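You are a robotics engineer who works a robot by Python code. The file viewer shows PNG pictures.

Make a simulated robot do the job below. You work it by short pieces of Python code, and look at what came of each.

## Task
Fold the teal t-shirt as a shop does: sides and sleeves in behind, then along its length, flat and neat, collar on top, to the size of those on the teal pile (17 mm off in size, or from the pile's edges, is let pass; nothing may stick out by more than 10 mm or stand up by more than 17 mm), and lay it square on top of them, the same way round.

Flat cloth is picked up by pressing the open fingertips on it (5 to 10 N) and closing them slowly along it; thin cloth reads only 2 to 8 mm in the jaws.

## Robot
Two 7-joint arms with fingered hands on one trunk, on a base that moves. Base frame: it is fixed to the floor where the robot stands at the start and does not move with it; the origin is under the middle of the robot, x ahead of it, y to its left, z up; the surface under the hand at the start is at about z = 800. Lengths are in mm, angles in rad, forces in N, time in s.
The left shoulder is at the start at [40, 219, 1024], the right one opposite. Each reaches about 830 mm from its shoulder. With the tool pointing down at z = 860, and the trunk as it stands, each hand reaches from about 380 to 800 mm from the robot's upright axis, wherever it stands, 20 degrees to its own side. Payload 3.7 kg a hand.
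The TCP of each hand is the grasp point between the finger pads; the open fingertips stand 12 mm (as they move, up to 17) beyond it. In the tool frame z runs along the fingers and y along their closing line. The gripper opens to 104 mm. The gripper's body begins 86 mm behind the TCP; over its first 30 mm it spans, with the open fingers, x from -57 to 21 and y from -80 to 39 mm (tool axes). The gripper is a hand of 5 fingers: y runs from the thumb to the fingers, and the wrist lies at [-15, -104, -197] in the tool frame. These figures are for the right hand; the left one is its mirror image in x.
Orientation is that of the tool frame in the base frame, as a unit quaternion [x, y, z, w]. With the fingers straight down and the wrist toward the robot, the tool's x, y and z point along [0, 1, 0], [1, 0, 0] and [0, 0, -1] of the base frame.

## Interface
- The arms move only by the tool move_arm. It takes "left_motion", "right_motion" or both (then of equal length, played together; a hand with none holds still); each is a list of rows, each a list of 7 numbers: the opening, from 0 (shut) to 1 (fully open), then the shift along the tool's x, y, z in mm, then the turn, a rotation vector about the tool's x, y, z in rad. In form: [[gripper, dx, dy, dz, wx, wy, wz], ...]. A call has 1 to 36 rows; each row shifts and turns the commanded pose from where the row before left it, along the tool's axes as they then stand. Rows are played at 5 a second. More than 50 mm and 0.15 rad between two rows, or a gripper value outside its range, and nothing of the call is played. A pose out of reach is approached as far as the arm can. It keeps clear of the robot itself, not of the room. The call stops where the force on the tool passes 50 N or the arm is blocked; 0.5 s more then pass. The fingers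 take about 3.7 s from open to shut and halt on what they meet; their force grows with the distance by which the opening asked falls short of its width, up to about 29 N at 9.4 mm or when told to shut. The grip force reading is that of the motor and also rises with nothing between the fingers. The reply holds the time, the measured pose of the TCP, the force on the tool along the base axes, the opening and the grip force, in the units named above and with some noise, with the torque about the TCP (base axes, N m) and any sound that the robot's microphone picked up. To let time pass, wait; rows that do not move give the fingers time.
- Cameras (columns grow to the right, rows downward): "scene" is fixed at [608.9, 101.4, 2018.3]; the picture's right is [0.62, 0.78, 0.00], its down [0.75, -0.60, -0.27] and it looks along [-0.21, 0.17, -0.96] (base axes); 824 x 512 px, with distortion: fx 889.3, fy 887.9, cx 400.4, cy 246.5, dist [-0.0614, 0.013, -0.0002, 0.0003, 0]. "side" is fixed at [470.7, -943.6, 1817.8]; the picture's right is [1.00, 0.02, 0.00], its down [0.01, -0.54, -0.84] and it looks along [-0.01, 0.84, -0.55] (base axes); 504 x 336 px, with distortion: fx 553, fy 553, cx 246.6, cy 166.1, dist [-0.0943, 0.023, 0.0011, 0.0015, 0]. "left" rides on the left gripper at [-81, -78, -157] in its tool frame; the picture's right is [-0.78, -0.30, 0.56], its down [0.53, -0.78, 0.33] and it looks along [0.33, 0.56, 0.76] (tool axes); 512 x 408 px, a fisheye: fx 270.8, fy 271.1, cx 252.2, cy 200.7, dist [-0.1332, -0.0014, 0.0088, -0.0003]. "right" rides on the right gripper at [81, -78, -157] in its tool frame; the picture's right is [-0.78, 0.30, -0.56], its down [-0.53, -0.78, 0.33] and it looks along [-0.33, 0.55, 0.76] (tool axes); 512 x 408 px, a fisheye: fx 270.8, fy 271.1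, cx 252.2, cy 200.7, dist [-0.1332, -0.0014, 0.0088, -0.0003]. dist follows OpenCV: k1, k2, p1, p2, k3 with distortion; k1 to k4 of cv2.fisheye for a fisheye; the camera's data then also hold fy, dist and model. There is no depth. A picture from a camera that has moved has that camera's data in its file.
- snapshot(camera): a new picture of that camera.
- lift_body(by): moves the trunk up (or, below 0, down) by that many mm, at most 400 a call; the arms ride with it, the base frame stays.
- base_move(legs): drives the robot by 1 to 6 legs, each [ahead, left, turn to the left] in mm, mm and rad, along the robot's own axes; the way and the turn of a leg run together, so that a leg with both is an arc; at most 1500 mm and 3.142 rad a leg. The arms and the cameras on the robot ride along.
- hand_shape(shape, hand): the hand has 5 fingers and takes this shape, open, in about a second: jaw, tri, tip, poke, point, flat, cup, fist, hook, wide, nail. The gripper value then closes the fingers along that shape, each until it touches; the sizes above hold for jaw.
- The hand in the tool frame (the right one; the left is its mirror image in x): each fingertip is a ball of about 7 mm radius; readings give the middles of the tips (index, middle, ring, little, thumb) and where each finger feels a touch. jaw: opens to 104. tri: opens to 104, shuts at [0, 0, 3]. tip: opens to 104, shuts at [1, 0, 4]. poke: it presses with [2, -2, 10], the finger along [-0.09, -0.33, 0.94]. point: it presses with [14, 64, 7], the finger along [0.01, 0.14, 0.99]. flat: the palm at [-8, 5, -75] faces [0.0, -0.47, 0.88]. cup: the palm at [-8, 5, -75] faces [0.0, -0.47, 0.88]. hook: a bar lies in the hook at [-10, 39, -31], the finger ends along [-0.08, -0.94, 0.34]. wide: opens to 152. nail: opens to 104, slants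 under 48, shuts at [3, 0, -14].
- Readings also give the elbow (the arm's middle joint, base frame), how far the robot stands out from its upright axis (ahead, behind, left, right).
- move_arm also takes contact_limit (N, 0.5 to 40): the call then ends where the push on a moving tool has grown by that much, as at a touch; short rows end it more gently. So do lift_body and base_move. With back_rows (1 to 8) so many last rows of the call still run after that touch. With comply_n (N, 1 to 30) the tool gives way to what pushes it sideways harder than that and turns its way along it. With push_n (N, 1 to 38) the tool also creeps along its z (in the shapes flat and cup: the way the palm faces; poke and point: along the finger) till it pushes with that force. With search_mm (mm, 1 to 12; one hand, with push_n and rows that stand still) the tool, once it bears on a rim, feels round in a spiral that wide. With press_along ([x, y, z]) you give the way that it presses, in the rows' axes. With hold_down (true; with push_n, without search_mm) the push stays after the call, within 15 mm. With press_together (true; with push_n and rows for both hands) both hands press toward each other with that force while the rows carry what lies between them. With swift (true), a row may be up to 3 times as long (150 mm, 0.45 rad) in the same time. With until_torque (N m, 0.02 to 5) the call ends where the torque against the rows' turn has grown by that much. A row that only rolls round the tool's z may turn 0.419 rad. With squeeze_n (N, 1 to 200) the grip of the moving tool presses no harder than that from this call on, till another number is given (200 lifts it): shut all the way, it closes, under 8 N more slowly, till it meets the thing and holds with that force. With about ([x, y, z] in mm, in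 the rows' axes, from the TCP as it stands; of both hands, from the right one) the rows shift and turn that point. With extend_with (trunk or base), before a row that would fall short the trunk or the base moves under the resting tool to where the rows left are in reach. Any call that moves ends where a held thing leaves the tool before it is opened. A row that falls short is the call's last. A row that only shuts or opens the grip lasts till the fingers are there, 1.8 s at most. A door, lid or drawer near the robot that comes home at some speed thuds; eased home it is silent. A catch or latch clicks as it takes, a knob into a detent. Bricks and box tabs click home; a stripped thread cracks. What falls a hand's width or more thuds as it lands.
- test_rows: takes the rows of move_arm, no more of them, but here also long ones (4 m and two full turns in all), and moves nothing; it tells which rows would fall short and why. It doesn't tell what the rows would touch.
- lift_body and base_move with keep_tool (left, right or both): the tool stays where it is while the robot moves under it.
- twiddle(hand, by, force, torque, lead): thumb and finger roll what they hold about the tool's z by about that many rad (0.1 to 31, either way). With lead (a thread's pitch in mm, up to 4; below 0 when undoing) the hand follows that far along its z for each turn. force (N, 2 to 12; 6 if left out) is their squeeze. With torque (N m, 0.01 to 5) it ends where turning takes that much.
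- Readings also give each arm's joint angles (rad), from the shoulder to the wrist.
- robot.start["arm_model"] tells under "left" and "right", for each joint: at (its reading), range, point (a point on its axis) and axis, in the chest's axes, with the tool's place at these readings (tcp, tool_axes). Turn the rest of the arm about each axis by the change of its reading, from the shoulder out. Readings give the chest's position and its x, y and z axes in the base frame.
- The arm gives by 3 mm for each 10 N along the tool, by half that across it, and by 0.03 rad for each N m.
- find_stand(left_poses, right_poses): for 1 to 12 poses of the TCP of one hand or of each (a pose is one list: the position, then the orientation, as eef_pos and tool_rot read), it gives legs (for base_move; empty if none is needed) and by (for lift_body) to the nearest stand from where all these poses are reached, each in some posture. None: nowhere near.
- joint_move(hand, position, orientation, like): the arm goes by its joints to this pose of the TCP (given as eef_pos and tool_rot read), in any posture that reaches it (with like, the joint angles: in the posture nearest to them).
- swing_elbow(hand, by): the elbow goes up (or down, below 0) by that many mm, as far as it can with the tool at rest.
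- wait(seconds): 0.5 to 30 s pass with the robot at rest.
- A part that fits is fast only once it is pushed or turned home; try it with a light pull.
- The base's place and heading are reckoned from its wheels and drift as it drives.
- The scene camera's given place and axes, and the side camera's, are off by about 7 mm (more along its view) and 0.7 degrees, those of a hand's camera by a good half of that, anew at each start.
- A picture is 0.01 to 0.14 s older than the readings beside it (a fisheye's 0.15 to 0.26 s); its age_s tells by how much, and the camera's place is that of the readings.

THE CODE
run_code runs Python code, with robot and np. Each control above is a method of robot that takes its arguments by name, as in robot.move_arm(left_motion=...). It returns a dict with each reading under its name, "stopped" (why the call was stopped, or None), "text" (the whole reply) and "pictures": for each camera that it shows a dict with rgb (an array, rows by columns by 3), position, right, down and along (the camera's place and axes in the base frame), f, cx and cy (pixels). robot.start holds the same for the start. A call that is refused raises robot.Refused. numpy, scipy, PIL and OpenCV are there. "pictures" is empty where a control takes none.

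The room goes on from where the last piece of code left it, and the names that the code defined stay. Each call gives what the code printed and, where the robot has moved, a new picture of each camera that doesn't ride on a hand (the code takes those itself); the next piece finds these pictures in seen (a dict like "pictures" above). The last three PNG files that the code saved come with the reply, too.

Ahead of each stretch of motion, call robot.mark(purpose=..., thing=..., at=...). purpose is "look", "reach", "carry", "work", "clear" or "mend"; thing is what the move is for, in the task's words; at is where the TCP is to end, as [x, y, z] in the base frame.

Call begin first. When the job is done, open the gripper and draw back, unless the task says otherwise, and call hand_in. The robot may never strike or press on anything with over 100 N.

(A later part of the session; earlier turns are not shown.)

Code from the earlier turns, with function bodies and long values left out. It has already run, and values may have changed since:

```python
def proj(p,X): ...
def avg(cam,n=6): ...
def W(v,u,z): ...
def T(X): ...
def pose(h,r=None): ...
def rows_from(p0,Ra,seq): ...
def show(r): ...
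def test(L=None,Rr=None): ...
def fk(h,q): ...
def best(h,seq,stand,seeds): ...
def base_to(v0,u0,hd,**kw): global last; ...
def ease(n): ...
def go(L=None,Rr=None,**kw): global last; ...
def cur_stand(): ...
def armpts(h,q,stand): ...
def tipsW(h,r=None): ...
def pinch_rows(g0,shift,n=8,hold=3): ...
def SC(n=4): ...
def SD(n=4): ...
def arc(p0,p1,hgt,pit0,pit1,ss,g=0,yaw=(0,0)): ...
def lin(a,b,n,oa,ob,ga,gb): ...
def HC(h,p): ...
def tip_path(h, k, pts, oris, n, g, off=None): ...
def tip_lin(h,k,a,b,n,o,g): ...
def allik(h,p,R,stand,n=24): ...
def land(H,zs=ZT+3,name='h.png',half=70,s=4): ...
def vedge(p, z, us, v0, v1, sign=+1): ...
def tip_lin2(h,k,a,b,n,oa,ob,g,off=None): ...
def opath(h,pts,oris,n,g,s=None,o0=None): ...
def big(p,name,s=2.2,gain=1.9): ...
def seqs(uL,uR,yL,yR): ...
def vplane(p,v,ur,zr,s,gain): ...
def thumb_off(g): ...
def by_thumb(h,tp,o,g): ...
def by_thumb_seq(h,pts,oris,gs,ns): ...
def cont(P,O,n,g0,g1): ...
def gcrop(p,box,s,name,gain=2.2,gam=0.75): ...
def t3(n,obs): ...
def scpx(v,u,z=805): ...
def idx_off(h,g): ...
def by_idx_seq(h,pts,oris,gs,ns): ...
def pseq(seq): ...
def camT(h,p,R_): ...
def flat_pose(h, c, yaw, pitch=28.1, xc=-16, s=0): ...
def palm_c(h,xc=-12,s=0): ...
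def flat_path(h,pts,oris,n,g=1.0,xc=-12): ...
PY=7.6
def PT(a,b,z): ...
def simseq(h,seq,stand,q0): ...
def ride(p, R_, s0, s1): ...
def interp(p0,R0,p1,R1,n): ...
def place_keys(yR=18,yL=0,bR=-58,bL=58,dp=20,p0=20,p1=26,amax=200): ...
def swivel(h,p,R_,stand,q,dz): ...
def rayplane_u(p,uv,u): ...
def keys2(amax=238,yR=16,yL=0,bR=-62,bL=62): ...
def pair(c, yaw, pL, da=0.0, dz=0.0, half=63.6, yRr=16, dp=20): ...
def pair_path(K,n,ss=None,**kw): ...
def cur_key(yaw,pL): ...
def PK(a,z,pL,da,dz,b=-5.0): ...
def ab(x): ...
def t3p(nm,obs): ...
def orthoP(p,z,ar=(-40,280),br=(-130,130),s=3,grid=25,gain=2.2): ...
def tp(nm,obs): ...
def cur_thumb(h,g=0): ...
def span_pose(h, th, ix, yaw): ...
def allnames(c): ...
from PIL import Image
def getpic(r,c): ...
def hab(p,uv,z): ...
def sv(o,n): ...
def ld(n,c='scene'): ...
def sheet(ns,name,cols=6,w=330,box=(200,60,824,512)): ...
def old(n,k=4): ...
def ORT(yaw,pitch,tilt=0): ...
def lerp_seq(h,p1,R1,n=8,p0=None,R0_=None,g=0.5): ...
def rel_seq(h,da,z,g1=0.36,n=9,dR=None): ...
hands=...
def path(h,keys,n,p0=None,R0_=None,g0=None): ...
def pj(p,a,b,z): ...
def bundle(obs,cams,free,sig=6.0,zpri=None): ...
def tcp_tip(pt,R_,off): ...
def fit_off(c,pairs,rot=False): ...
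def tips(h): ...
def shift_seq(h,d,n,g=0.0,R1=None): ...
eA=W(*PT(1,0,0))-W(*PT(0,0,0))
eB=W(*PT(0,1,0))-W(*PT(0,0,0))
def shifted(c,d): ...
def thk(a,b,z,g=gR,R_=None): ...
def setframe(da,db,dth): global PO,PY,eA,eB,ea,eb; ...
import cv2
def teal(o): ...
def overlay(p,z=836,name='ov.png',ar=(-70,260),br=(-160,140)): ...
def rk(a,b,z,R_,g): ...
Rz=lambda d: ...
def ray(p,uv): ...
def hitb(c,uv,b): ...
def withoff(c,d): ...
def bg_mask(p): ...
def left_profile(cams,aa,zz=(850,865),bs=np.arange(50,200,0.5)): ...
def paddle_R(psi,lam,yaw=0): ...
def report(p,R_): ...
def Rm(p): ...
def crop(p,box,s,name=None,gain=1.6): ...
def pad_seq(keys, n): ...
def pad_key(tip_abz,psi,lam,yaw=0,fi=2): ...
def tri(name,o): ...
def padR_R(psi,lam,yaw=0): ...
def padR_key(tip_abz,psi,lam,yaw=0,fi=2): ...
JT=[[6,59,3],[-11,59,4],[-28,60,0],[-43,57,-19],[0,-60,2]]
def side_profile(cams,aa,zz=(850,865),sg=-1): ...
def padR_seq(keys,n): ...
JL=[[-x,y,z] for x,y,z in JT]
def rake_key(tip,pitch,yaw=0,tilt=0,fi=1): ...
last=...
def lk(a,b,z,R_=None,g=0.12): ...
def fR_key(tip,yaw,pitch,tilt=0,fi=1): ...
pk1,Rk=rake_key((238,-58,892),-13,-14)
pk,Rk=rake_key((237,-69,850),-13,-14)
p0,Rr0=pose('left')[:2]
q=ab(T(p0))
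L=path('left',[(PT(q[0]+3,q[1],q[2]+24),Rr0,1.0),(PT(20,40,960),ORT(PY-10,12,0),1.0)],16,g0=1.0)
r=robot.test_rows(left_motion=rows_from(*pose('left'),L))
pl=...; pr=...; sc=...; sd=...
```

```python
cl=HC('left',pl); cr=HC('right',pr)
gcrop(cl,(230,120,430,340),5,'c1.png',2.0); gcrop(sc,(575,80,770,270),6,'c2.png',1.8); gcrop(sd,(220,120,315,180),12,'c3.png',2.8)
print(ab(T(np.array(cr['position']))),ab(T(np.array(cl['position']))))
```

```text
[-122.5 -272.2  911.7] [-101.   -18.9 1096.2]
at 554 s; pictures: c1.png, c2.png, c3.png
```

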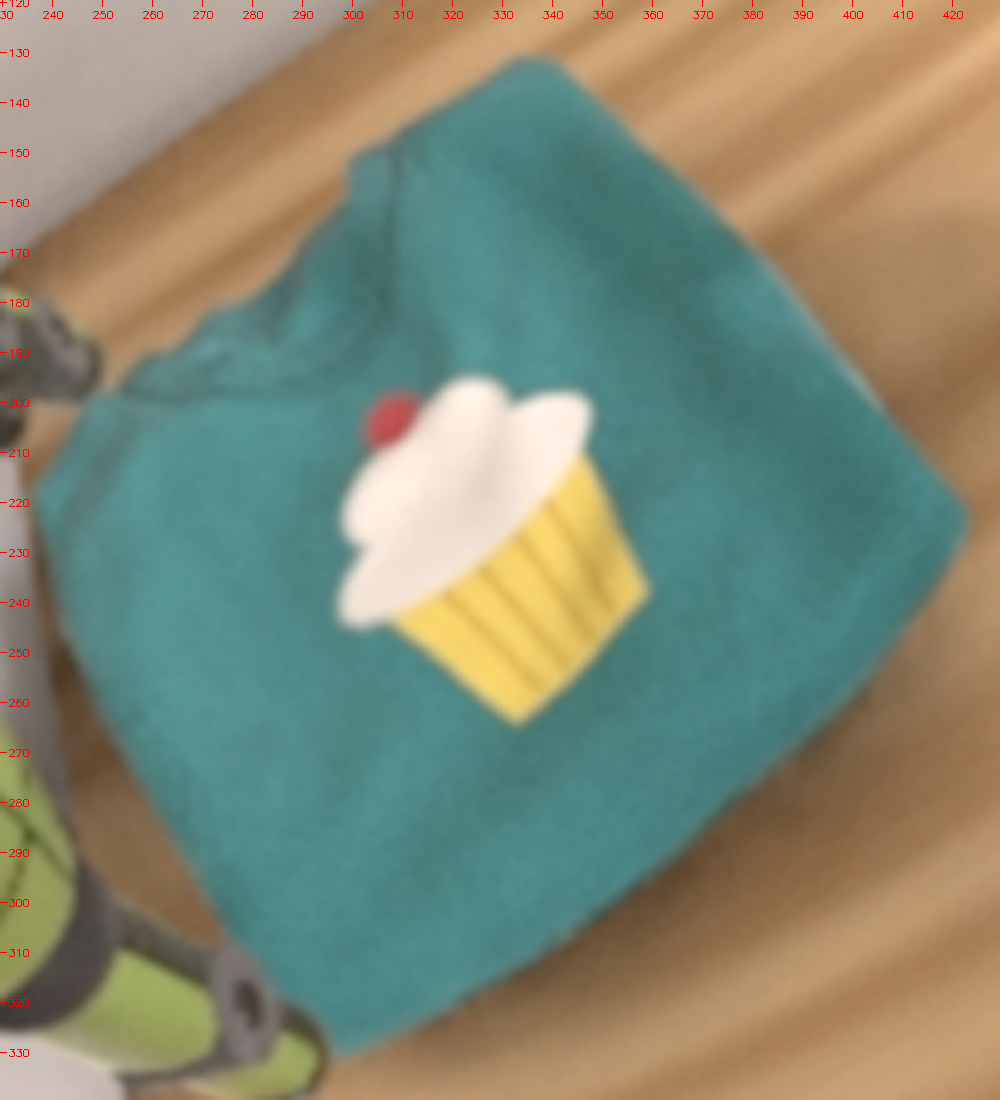

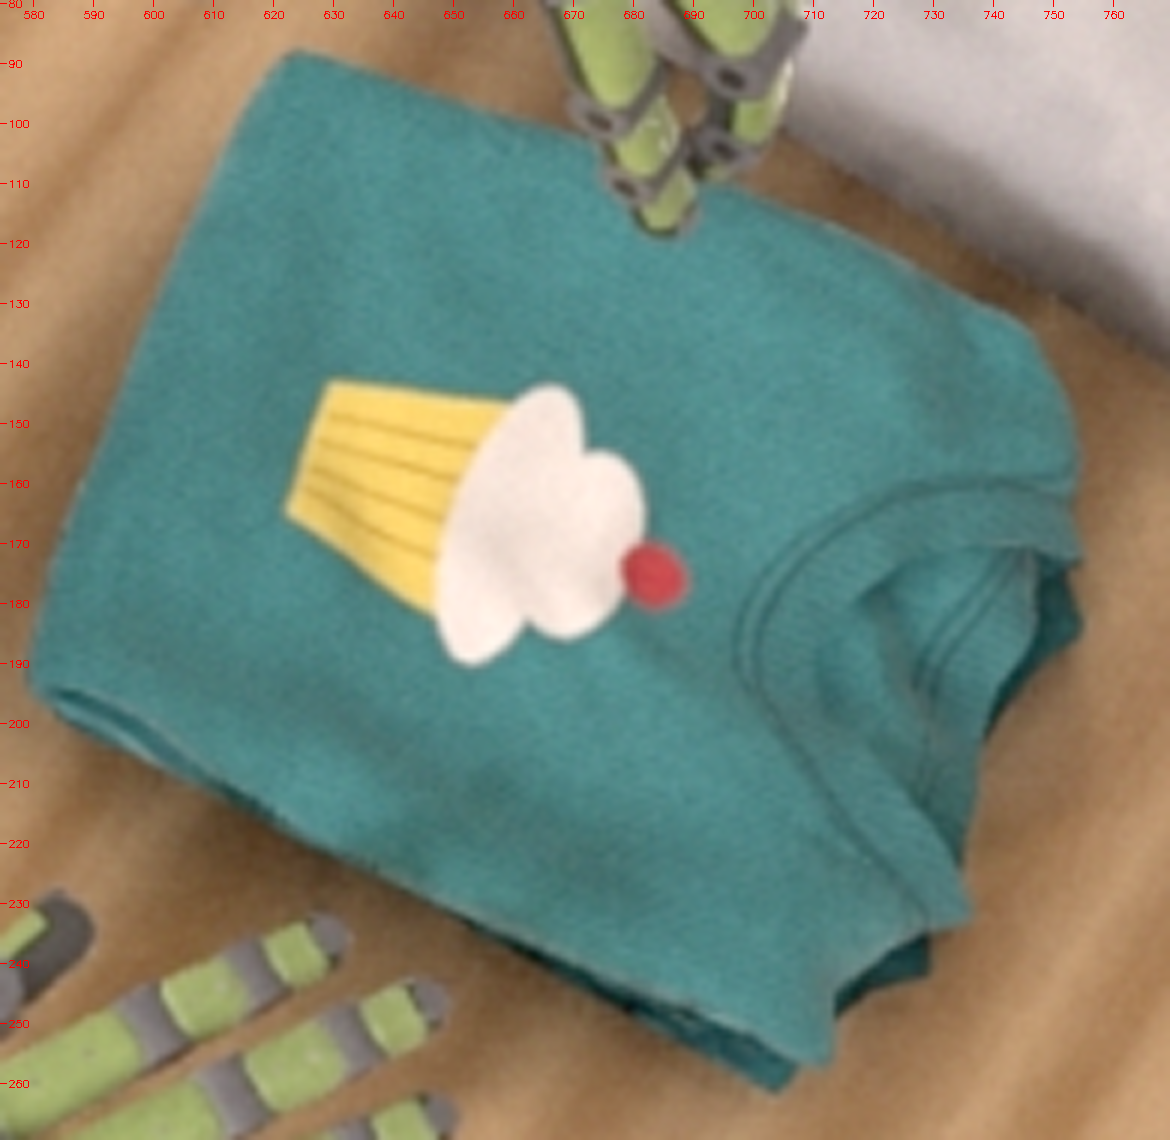

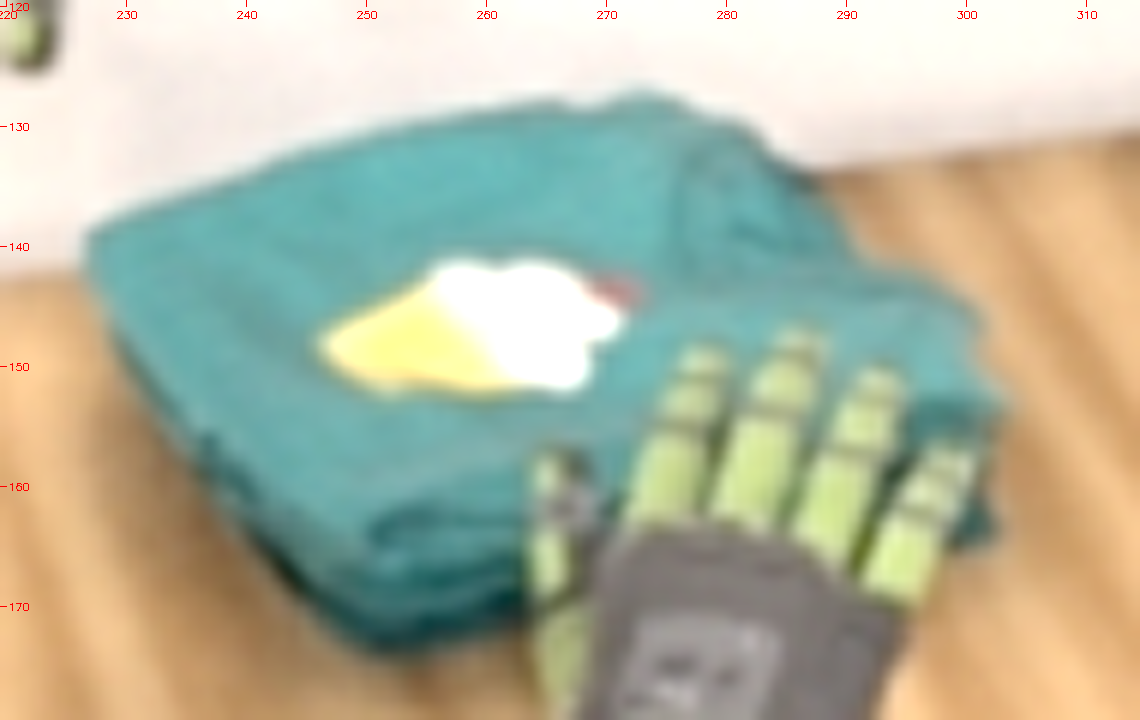

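```python
obs={'cupBL':[('sc',(629.2,142.9)),('l',(333,264.8)),('r',(150.3,111.3))],
 'cupBR':[('sc',(621.8,165)),('l',(359.8,237.8))],
 'cupTL':[('sc',(659.3,146.8)),('l',(307.5,243.5)),('r',(170.5,116))],
 'cupTR':[('sc',(647.2,182.5)),('l',(346,209.5)),('r',(187,136))],
 'notchL':[('sc',(671.8,155.2)),('l',(303,229.3))],
 'notchR':[('sc',(662.2,182.7)),('l',(331.5,200.3)),('r',(199,138))],
 'cherry':[('sc',(683.6,175.5)),('l',(308.3,204))],
 'shR':[('sc',(712.5,257)),('r',(267.8,191.8))],
 'pileSh':[('sc',(704.5,261.8)),('r',(243.5,213.5)),('sd',(302.5,164))],
 'hemCorner':[('sc',(705,254.5)),('r',(259,190))]}
del obs['hemCorner']
cams={'sc':sc,'l':cl,'r':cr,'sd':sd}
offs,out2=bundle(obs,cams,['l','r'])
cl2=withoff(cl,offs['l']); cr2=withoff(cr,offs['r'])
print('left crest'); 
for uv in [(122,80),(140,85),(160,92),(175,101),(195,114.5),(210,129)]: print(uv,[tuple(int(x) for x in np.round(hitb(cr2,uv,b))) for b in (88,78)])
print('collar/shoulder crest')
for uv in [(222,146.5),(232,151),(240,155),(248,161),(255,164),(263,172)]: print(uv,[tuple(int(x) for x in np.round(hitb(cr2,uv,b))) for b in (-25,-40,-55,-70,-85)])
print('near right crest')
for uv in [(160,134.5),(170,133.5),(180,134.7)]: print(uv,[tuple(int(x) for x in np.round(hitb(cr2,uv,b))) for b in (-70,-82)])
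side_profile({'l':cl2},[0,20,40,60,80,100,120,140,160,175],zz=(850,865))
left_profile({'l':cl2,'sc':sc,'sd':sd},[0,20,40,60,110,120,140,160,175],zz=(850,865))
print(hab(sc,(736.5,232.5),845),hab(sc,(755.3,172.3),843))
```

```text
l offset abz [-2.   1.7 -4. ]
r offset abz [-12.    5.1   3.7]
cupBL [ 31.5  14.8 851.7]
cupBR [ 32.4 -23.3 856.9]
cupTL [ 71.6  24.9 855.5]
cupTR [ 73.5 -31.2 853.9]
notchL [ 91.8  20.6 855.1]
notchR [ 93.2 -25.6 858.2]
cherry [117.   -1.4 854.9]
shR [193.5 -95.  851.1]
pileSh [196.  -87.2 802.2]
rms 0.46
left crest
(122, 80) [(0, 88, 859), (-4, 78, 861)]
(140, 85) [(32, 88, 864), (28, 78, 866)]
(160, 92) [(71, 88, 869), (65, 78, 870)]
(175, 101) [(106, 88, 868), (100, 78, 869)]
(195, 114.5) [(159, 88, 864), (151, 78, 866)]
(210, 129) [(211, 88, 855), (201, 78, 856)]
collar/shoulder crest
(222, 146.5) [(140, -25, 861), (123, -40, 864), (106, -55, 868), (89, -70, 871), (72, -85, 874)]
(232, 151) [(163, -25, 862), (145, -40, 865), (126, -55, 869), (108, -70, 872), (90, -85, 875)]
(240, 155) [(184, -25, 862), (164, -40, 866), (145, -55, 869), (125, -70, 872), (105, -85, 876)]
(248, 161) [(210, -25, 860), (189, -40, 864), (168, -55, 867), (146, -70, 870), (125, -85, 874)]
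(255, 164) [(231, -25, 861), (208, -40, 865), (186, -55, 868), (163, -70, 871), (140, -85, 875)]
(263, 172) [(266, -25, 856), (242, -40, 859), (217, -55, 863), (192, -70, 867), (167, -85, 870)]
near right crest
(160, 134.5) [(8, -70, 855), (-1, -82, 858)]
(170, 133.5) [(17, -70, 860), (8, -82, 863)]
(180, 134.7) [(28, -70, 863), (19, -82, 866)]
0 l -86.0/-82.0
20 l -87.0/-83.5
40 l -89.5/-85.5
60 l -92.5/-89.0
80 l -95.0/-90.5
100 l -96.5/-93.0
120 l -98.0/-93.5
140 l -99.5/-96.0
160 l -101.5/-97.5
175 l -103.0/-78.5
0 l 82/78  sc 94/85  sd 94/78
20 l 90/84  sc 95/86  sd 104/82
40 l 94/88  sc 96/88  sd 106/84
60 l 96/90  sc 98/90  sd 110/90
110 l 100/92  sc 102/94  sd 115/90
120 l 100/92  sc 102/94  sd 114/88
140 l 100/90  sc 101/92  sd 110/82
160 l 97/89  sc 98/90  sd 101/76
175 l 96/80  sc 98/88  sd 100/58
[214.1 -45.3 845. ] [211.   51.5 843. ]
at 554 s; pictures: none, as the robot has not moved
```

```python
RLf=ORT(PY-12,52,0)
L=path('left',[(PT(-105,10,915),RLf,1.0)],14,g0=1.0)
for p_,R_,g in L[::3]+[L[-1]]: print([tuple(int(x) for x in np.round(ab(T(p_+R_.apply(JL[i]))))) for i in (1,4)],'wrist',np.round(T(p_+R_.apply([15,-104,-197]))),'cam',np.round(ab(T(p_+R_.apply([-81,-78,-157])))))
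for o in simseq('left',L,cur_stand(),last['left_joint angles'])[::3]: print(np.round(o[0],2),np.round(o[1],1),np.round(o[3]))
pr0,Rr0=pose('right')[:2]; q=ab(T(pr0)); print(q)
Rr=path('right',[(PT(q[0]-35,q[1]-75,q[2]+25),ORT(PY+48,44,0),1.0)],14,g0=1.0)
for o in simseq('right',Rr,cur_stand(),last['right_joint angles'])[::4]: print(np.round(o[0],2),np.round(o[1],1),np.round(o[3]))
test(L,Rr)
```

```text
[(74, 40, 968), (-43, 50, 942)] wrist [ 433.  532. 1125.] cam [-111.  -20. 1092.]
[(47, 34, 967), (-65, 43, 925)] wrist [ 388.  522. 1094.] cam [-154.  -22. 1066.]
[(11, 26, 965), (-91, 35, 904)] wrist [ 336.  510. 1050.] cam [-204.  -25. 1030.]
[(-26, 19, 963), (-116, 26, 884)] wrist [ 289.  498. 1003.] cam [-250.  -29.  990.]
[(-57, 14, 960), (-135, 19, 870)] wrist [257. 489. 964.] cam [-282.  -33.  958.]
[(-64, 13, 959), (-140, 17, 866)] wrist [250. 487. 954.] cam [-290.  -34.  950.]
[ 0.59  0.7  -0.1   1.91  0.85 -1.44  0.08] 0.0 [210. 537. 934.]
[ 0.35  0.7   0.04  2.07  0.85 -1.28  0.07] 0.0 [161. 525. 908.]
[ 0.05  0.64  0.21  2.22  0.85 -1.05 -0.01] 0.0 [ 98. 493. 877.]
[-0.22  0.54  0.33  2.3   0.93 -0.76 -0.2 ] 0.0 [ 37. 447. 861.]
[-0.43  0.52  0.36  2.31  1.13 -0.47 -0.44] 0.0 [-14. 424. 871.]
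[  43.2 -201.   841.3]
[ 1.35  0.51 -1.95  1.74 -0.55 -0.59  2.01] 0.0 [ 566. -168. 1055.]
[ 1.34  0.59 -1.95  1.83 -0.59 -0.61  2.01] 0.1 [ 562. -192. 1056.]
[ 1.33  0.69 -1.95  1.92 -0.65 -0.64  2.02] 0.1 [ 553. -221. 1057.]
[ 1.32  0.76 -1.94  1.99 -0.7  -0.65  2.03] 0.1 [ 544. -245. 1058.]
every row is in reach
left fingertips at the last pose, as now bent (base frame): [[356.0, 584.0, 958.0], [353.0, 601.0, 958.0], [346.0, 615.0, 961.0], [327.0, 626.0, 971.0], [286.0, 570.0, 867.0]]
right fingertips at the last pose, as now bent (base frame): [[552.0, 431.0, 950.0], [577.0, 434.0, 954.0], [596.0, 420.0, 952.0], [611.0, 391.0, 945.0], [513.0, 395.0, 939.0]]
at 554 s; pictures: scene, side
```

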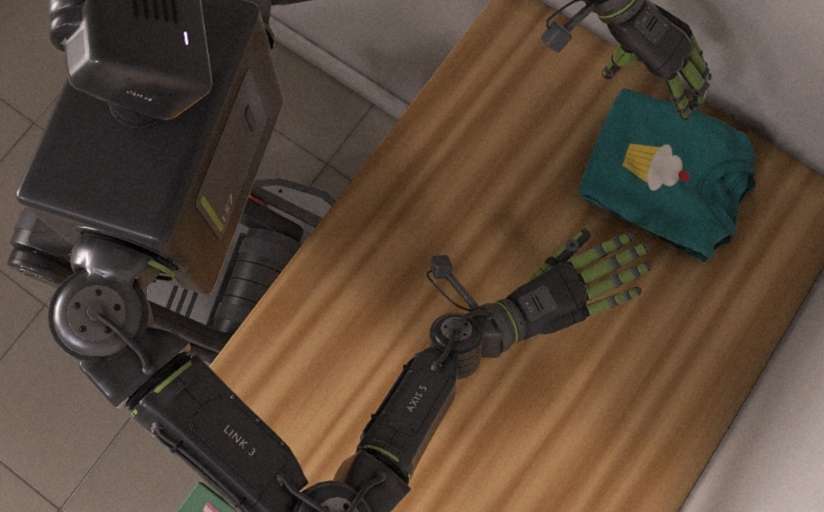

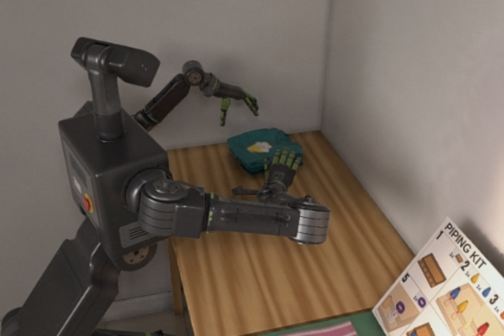

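```python
L=path('left',[(PT(-105,25,912),RLf,1.0)],14,g0=1.0)
r=robot.test_rows(left_motion=rows_from(*pose('left'),L),right_motion=rows_from(*pose('right'),Rr)); print(r['text'][:80])
if 'every row is in reach' in r['text']:
    robot.mark(purpose='clear',thing='teal t-shirt',at=[float(x) for x in L[-1][0]])
    go(L,Rr)
    sc_a=SC(8)
    last=robot.wait(seconds=4); show(last)
    sc=SC(8); pl=avg('left',10); pr=avg('right',10); sd=SD(8)
    overlay(sc,852); hands('h.png')
    d=np.abs(cv2.GaussianBlur(sc['rgb'].astype(np.float32),(0,0),1)-cv2.GaussianBlur(sc_a['rgb'].astype(np.float32),(0,0),1))[80:270,575:770]; print('max change',d.max(),d.mean())
```

```text
every row is in reach
left fingertips at the last pose, as now bent (base frame)
left vuz [465.8 481.1 912. ] F [0.9, -0.1, -0.8] open 103.0 grip 0.0 elbow [-30. 428. 882.] q [-0.483, 0.546, 0.37, 2.276, 1.318, -0.374, -0.611]
right vuz [633.5 206.4 866.1] F [0.4, 0.6, -0.2] open 0.0 grip 0.2 elbow [ 538. -251. 1056.] q [1.297, 0.787, -1.923, 2.004, -0.707, -0.648, 2.026]
t 556.9 stopped None base [129.1, 115.9, 0.596] chest [125.1, 118.4, 1126.3]
left vuz [465.8 480.9 912.1] F [0.9, 0.2, -0.7] open 103.0 grip 0.0 elbow [-30. 429. 881.] q [-0.482, 0.546, 0.37, 2.276, 1.316, -0.374, -0.609]
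right vuz [633.6 206.5 866.1] F [0.2, 0.6, -0.3] open 0.0 grip 0.1 elbow [ 538. -251. 1056.] q [1.297, 0.785, -1.923, 2.002, -0.707, -0.648, 2.026]
t 560.9 stopped None base [129.1, 115.9, 0.596] chest [125.0, 118.3, 1126.3]
max change 7.062454 0.52251977
at 561 s; pictures: scene, side, ov.png, h.png
```

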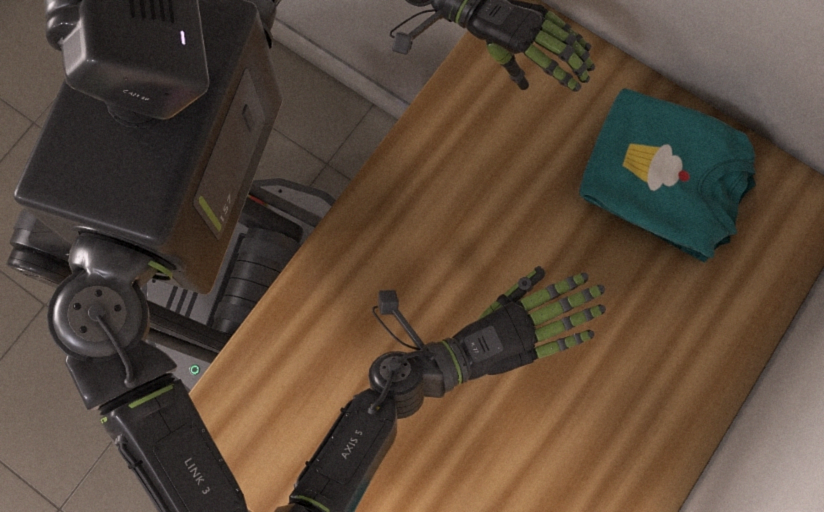

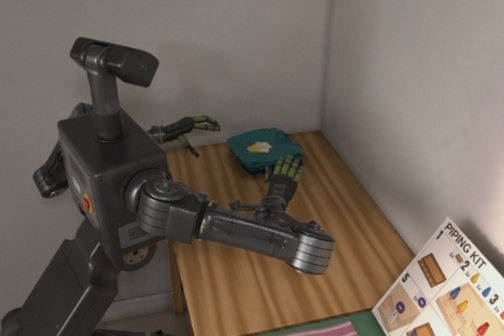

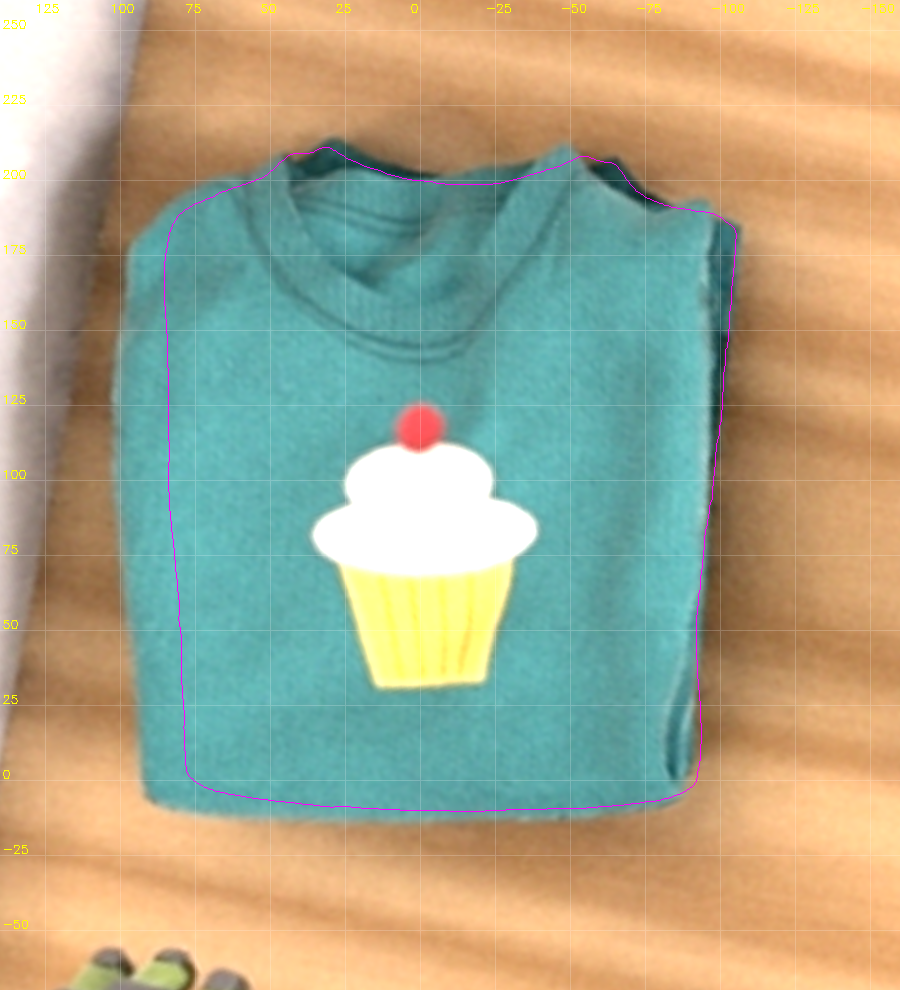

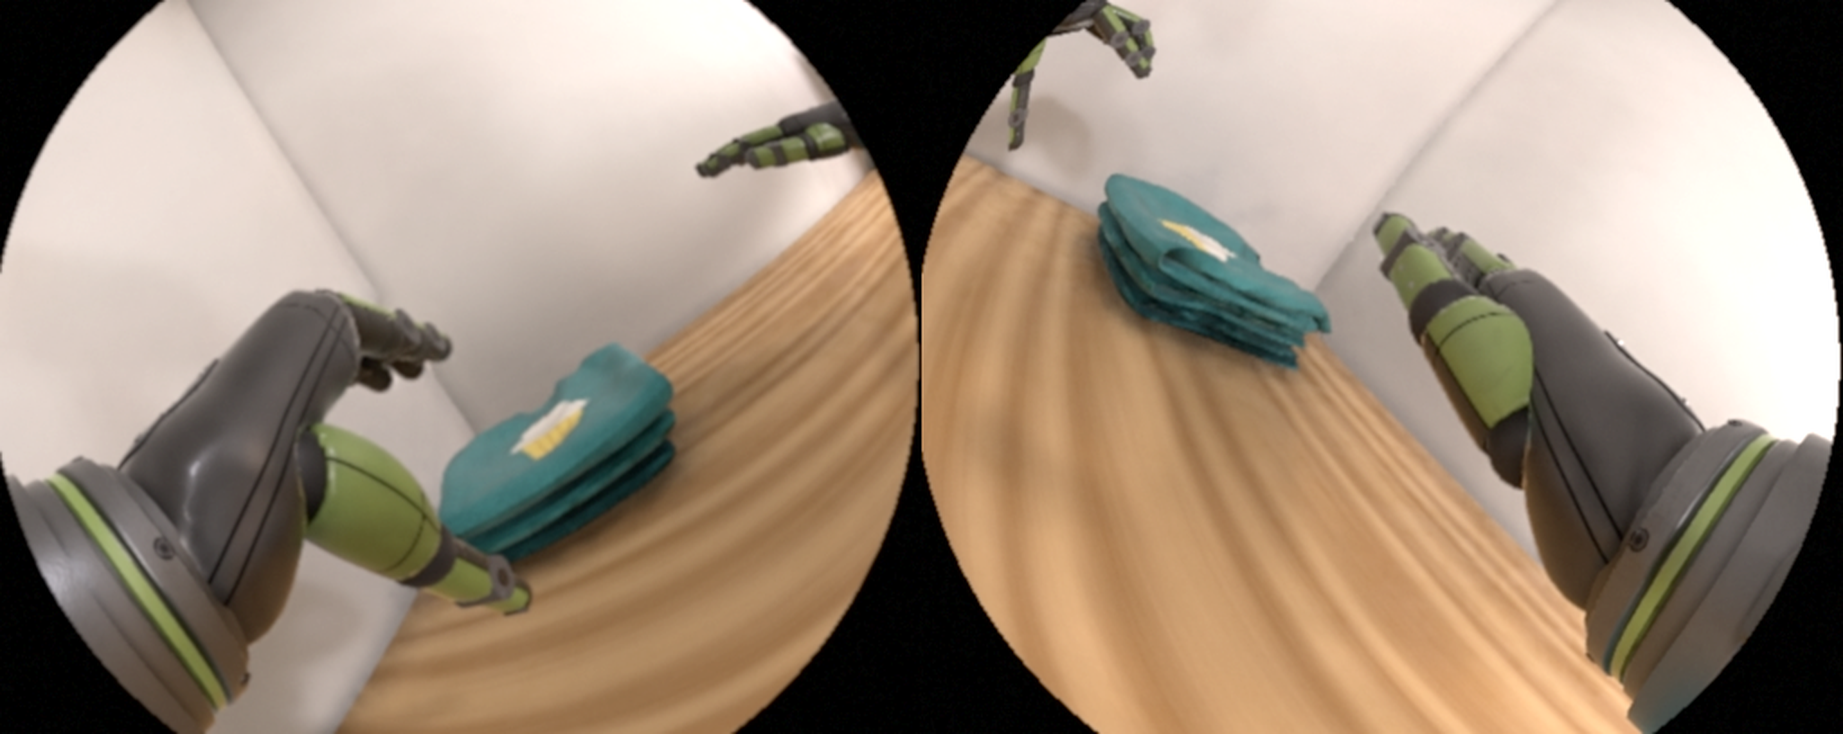

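```python
cl=HC('left',pl); cr=HC('right',pr)
gcrop(cl,(235,180,385,325),7,'c1.png',2.2); gcrop(cr,(85,85,240,215),7,'c2.png',2.2)
print(ab(T(np.array(cl['position']))),ab(T(np.array(cr['position']))))
```

```text
[-290.7  -19.2  945.4] [-164.4 -344.4  924.4]
at 561 s; pictures: c1.png, c2.png
```

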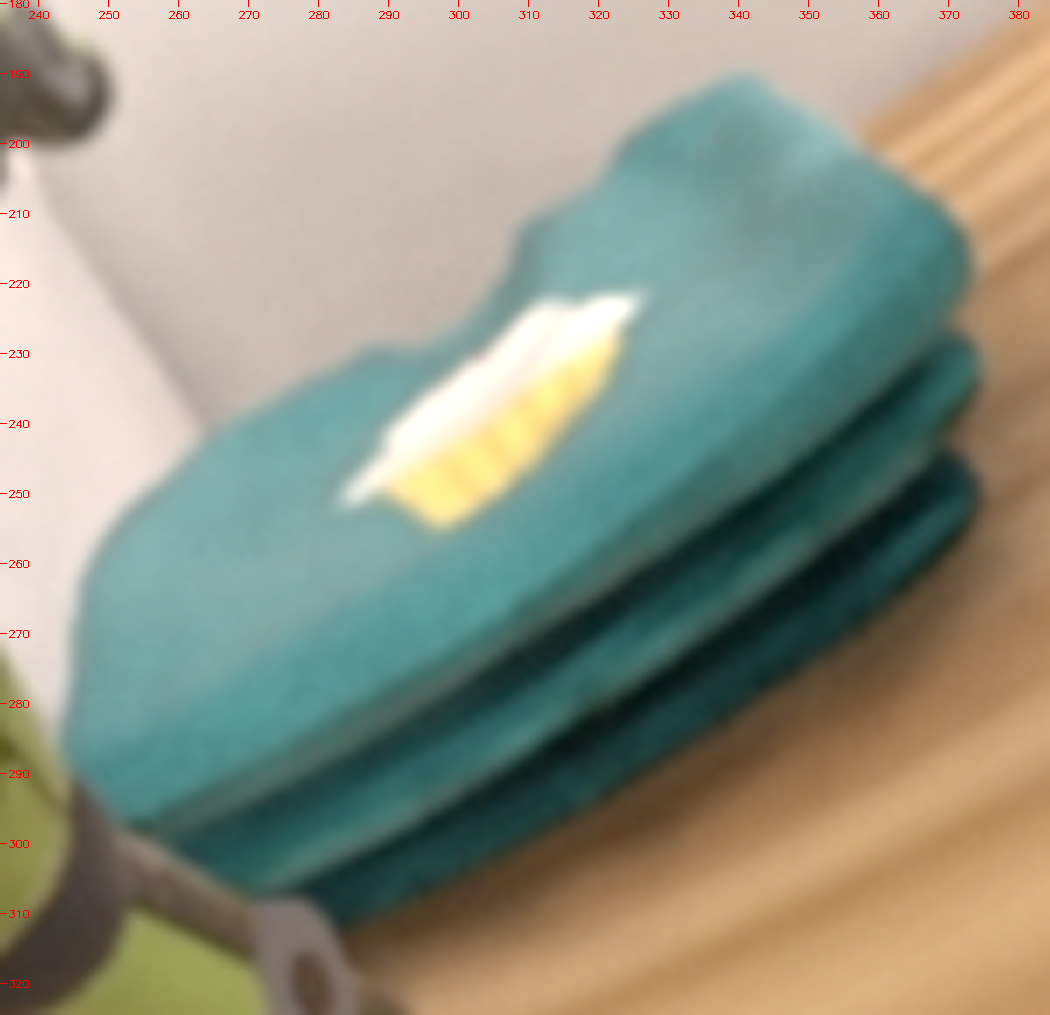

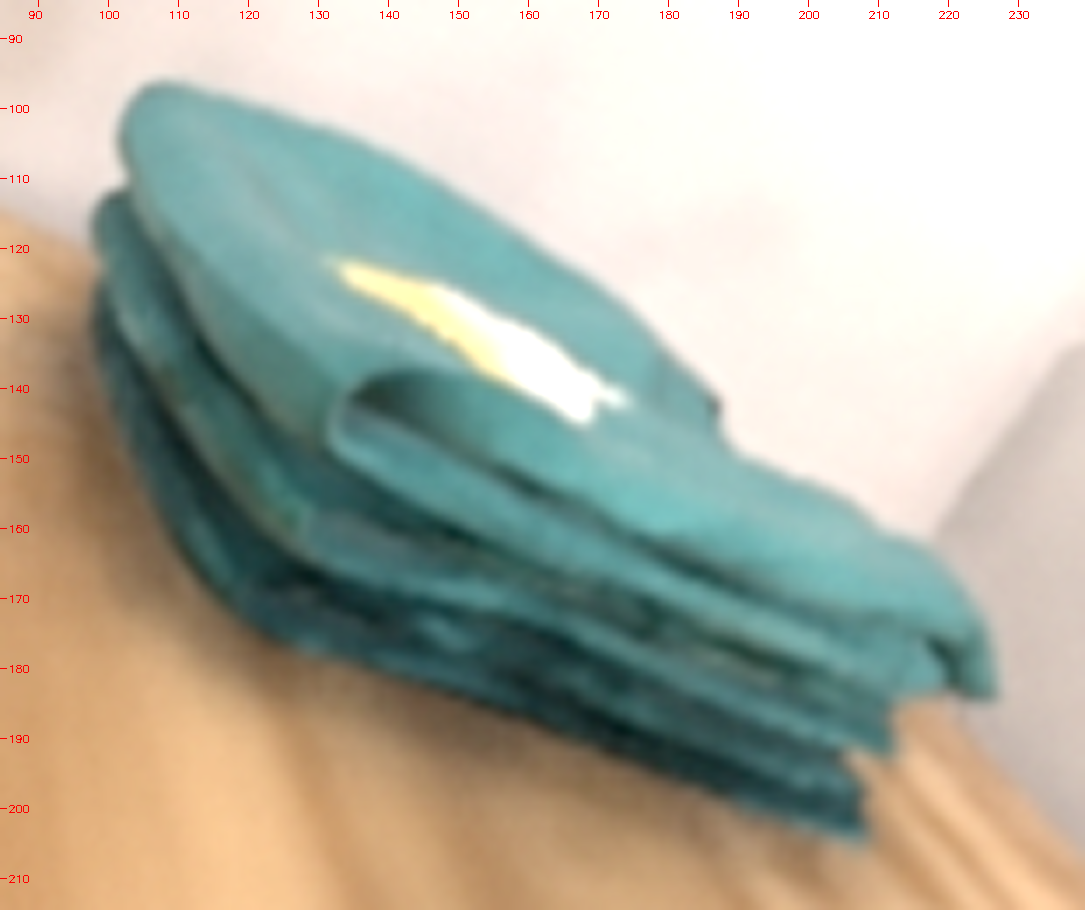

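```python
cr_old=cr2; cl_old=cl2
prs=[(out2['cupBL'],(297.5,255.7)),(out2['cupBR'],(320.7,236.5)),(out2['cupTL'],(289,249.3)),(out2['cupTR'],(323.3,226.5))]
cl3=fit_off(cl,prs)
prs=[(out2['cupBL'],(131.5,121.5)),(out2['cupTL'],(147.5,125)),(out2['cupTR'],(159,140)),(out2['notchR'],(168.5,141.5)),(out2['shR'],(227,184)),(out2['pileSh'],(208,203.5))]
cr3=fit_off(cr,prs)
def hita(c,uv,a):
    d=ray(c,uv)[0]; o=np.array(c['position'],float); a0=ab(T(o))[0]; return ab(T(o+d*(a-a0)/(d@eA)))
print('table check (near fold bottom of pile):',[np.round(hita(cl3,uv,0)) for uv in ((300,303.5),(330,287),(360,267))])
print('pile top at near right',np.round(hita(cl3,(371,227.5),0)))
from scipy.ndimage import map_coordinates
camsH={'l':cl3,'r':cr3,'rold':cr_old,'lold':cl_old,'sc':sc,'sd':sd}
def tealness(c):
    im=cv2.GaussianBlur(np.asarray(c['rgb'],np.float32),(0,0),0.5); return im[...,1]-im[...,0]
A,B,Z=np.meshgrid(np.arange(-10,215,3.),np.arange(-100,101,2.),np.arange(845,890,0.5),indexing='ij')
o=W(*PT(0,0,0)); X=o+A[...,None]*eA+B[...,None]*eB+Z[...,None]*np.array([0,0,1.])
ok=np.ones(A.shape,bool)
for k,thr in (('l',8),('r',8),('rold',8),('sd',4)):
    c=camsH[k]; uv=np.array(proj(c,X.reshape(-1,3))).reshape(-1,2); g=map_coordinates(tealness(c),[uv[:,1],uv[:,0]],order=1).reshape(A.shape)
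    m=g>thr; m=np.maximum.accumulate(m[...,::-1],axis=2)[...,::-1]   # fill below the top outline
    ok&=m
H=np.where(ok,Z,0).max(2)
np.set_printoptions(linewidth=200)
print('b  ',np.arange(-100,101,2)[::-1][2::5].astype(int))
for i in range(H.shape[0]-1,-1,-5): print('%3d'%A[i,0,0],H[i][::-1][2::5].round().astype(int))
```

```text
off abz [-0.4 -0.2 -5. ] res [ 0.4  0.1  0.4 -1.4 -0.3  0.4 -0.6  1.2]
off abz [-15.3   3.9   4.3] res [-1.3 -0.5 -0.9 -0.2  1.5  1.   0.5 -0.5 -0.4 -0.3  0.1  0.2]
table check (near fold bottom of pile): [array([  0.,  42., 807.]), array([  0.,   1., 804.]), array([  0., -42., 804.])]
pile top at near right [  0. -77. 837.]
b   [ 96  86  76  66  56  46  36  26  16   6  -4 -14 -24 -34 -44 -54 -64 -74 -84 -94]
212 [0 0 0 0 0 0 0 0 0 0 0 0 0 0 0 0 0 0 0 0]
197 [848 850 854 856 856 855 850 849 851 851 848 850 853 857 859 860 860 846   0   0]
182 [857 860 862 860 860 860 860 856 852 853 854 856 860 863 863 864 868 867 865 860]
167 [858 864 864 864 864 863 862 862 861 856 856 858 860 864 866 866 868 870 870 868]
152 [860 864 866 866 867 867 866 865 865 860 859 858 860 862 866 868 868 870 872 870]
137 [864 866 866 868 869 870 870 870 868 863 862 864 862 862 865 868 870 871 872 870]
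122 [865 867 868 868 870 870 872 872 872 866 864 866 870 866 864 867 869 872 873 866]
107 [865 868 869 870 870 871 872 874 874 869 867 868 873 873 870 867 869 872 874 864]
 92 [864 868 870 870 872 872 873 874 875 872 870 871 876 876 872 874 870 872 874 862]
 77 [862 869 870 872 872 874 874 875 876 876 873 874 878 854 859 868 878 874 874 854]
 62 [859 868 870 872 873 874 875 876 877 878 876 876 880 854 860 868 874 880 875 852]
 47 [858 866 869 870 872 874 876 877 878 879 878 879 882 859 864 869 875 882 873 848]
 32 [856 864 866 868 870 873 874 876 878 880 880 882 882 864 869 874 880 884 869   0]
 17 [  0 862 864 866 868 870 873 875 877 879 880 882 884 884 875 879 884 888 864   0]
  2 [  0 860 862 864 866 868 870 873 875 877 879 881 883 884 886 887 888 884 861   0]
at 561 s; pictures: none, as the robot has not moved
```

```python
p_,R_=pose('right')[:2]; print('thumb z when open',(p_+R_.apply(JT[4]))[2].round())
robot.mark(purpose='clear',thing='teal t-shirt',at=[float(x) for x in p_])
last=robot.hand_shape(shape='jaw',hand='right'); show(last)
s0=robot.start['pictures']
a_=avg('scene',3); b_=avg('side',3)
top=np.hstack([s0['scene']['rgb'],a_['rgb']]); bot=np.hstack([cv2.resize(np.asarray(s0['side']['rgb']),(824,549)),cv2.resize(b_['rgb'],(824,549))])
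im=np.vstack([top,bot]).astype(float); Image.fromarray((np.clip(im/255*1.5,0,1)**0.85*255).astype(np.uint8)).save('c1.png')
```

```text
thumb z when open 823.0
left vuz [465.8 480.9 912.1] F [0.6, 0.3, -0.8] open 103.0 grip 0.0 elbow [-30. 429. 881.] q [-0.482, 0.546, 0.37, 2.276, 1.316, -0.374, -0.609]
right vuz [633.5 206.6 866. ] F [0.3, 0.5, -0.2] open 99.7 grip 0.0 elbow [ 538. -250. 1056.] q [1.297, 0.785, -1.923, 2.002, -0.707, -0.648, 2.026]
t 561.8 stopped None base [129.1, 115.9, 0.596] chest [125.0, 118.3, 1126.3]
at 562 s; pictures: scene, side, c1.png
```

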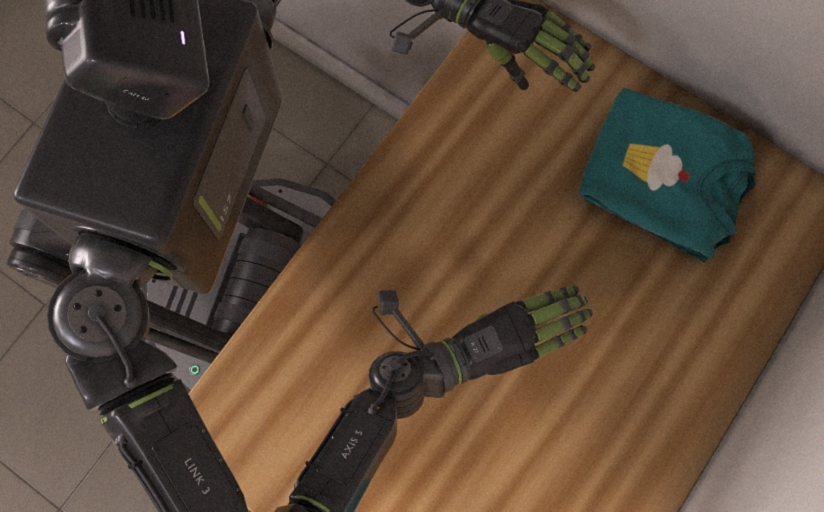

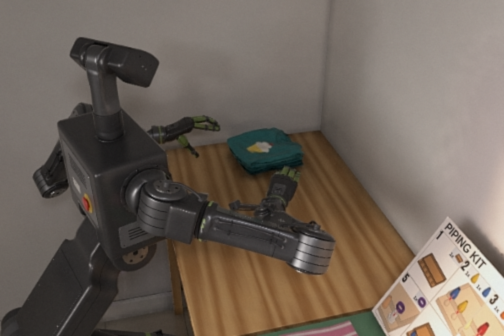

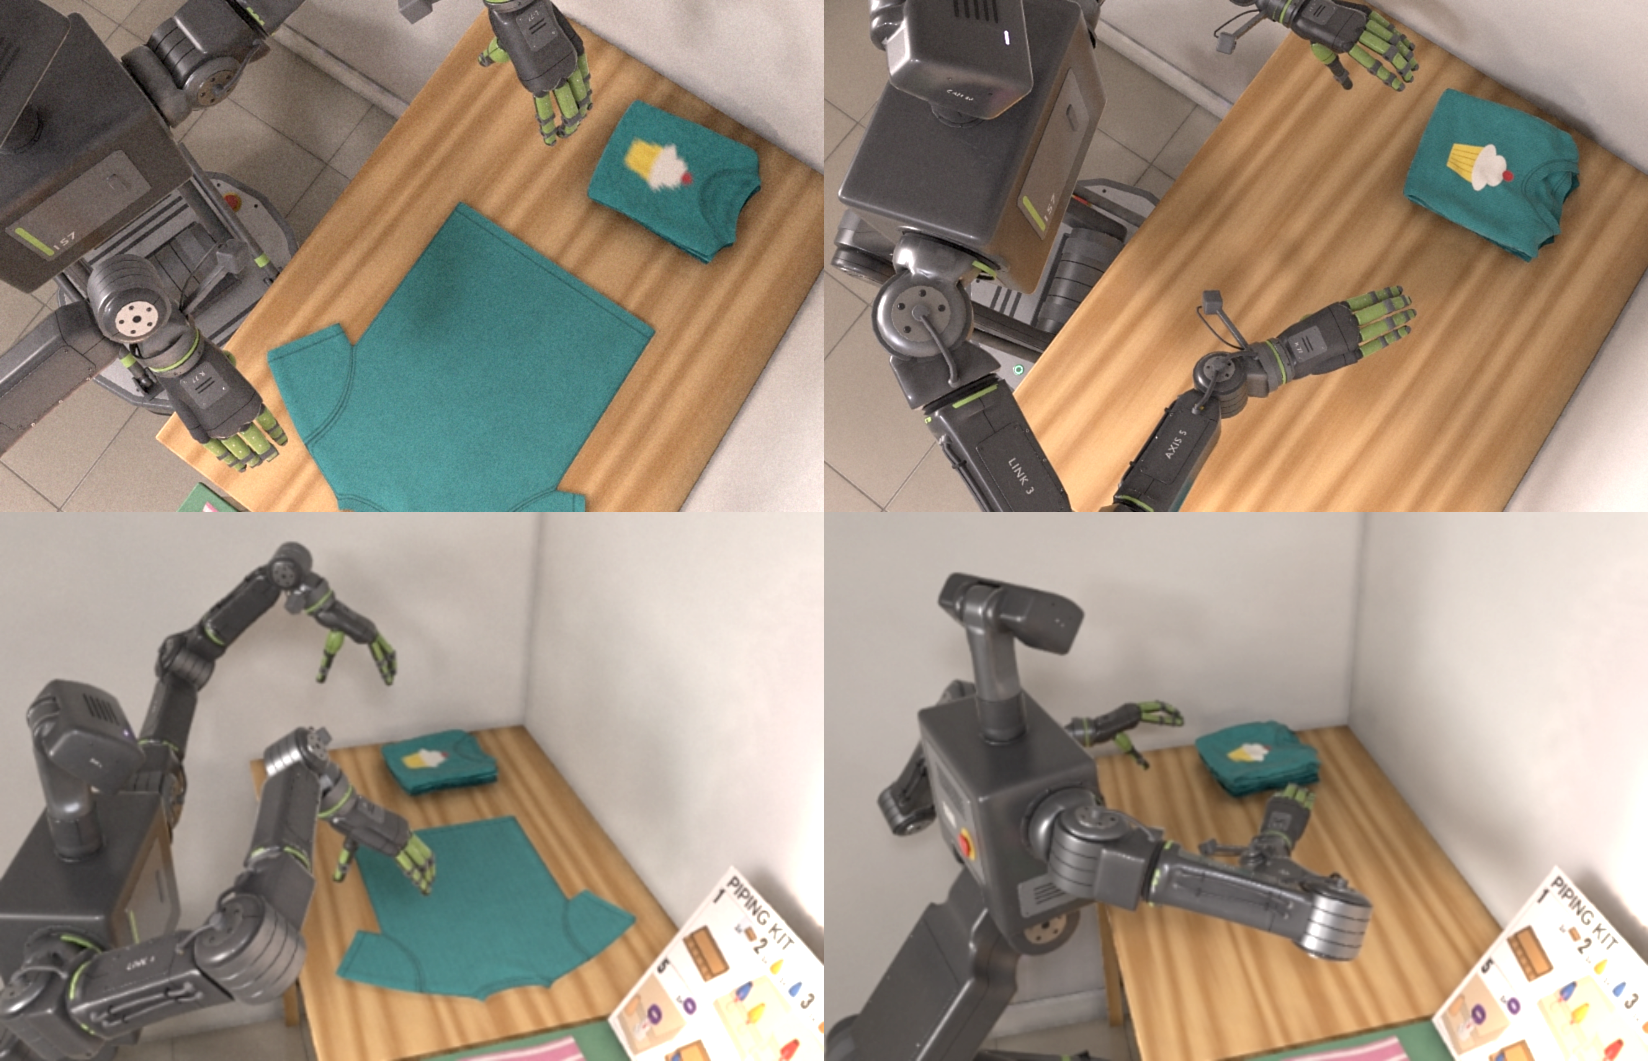

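Request:
hand_in()

```text
Handed in.
```

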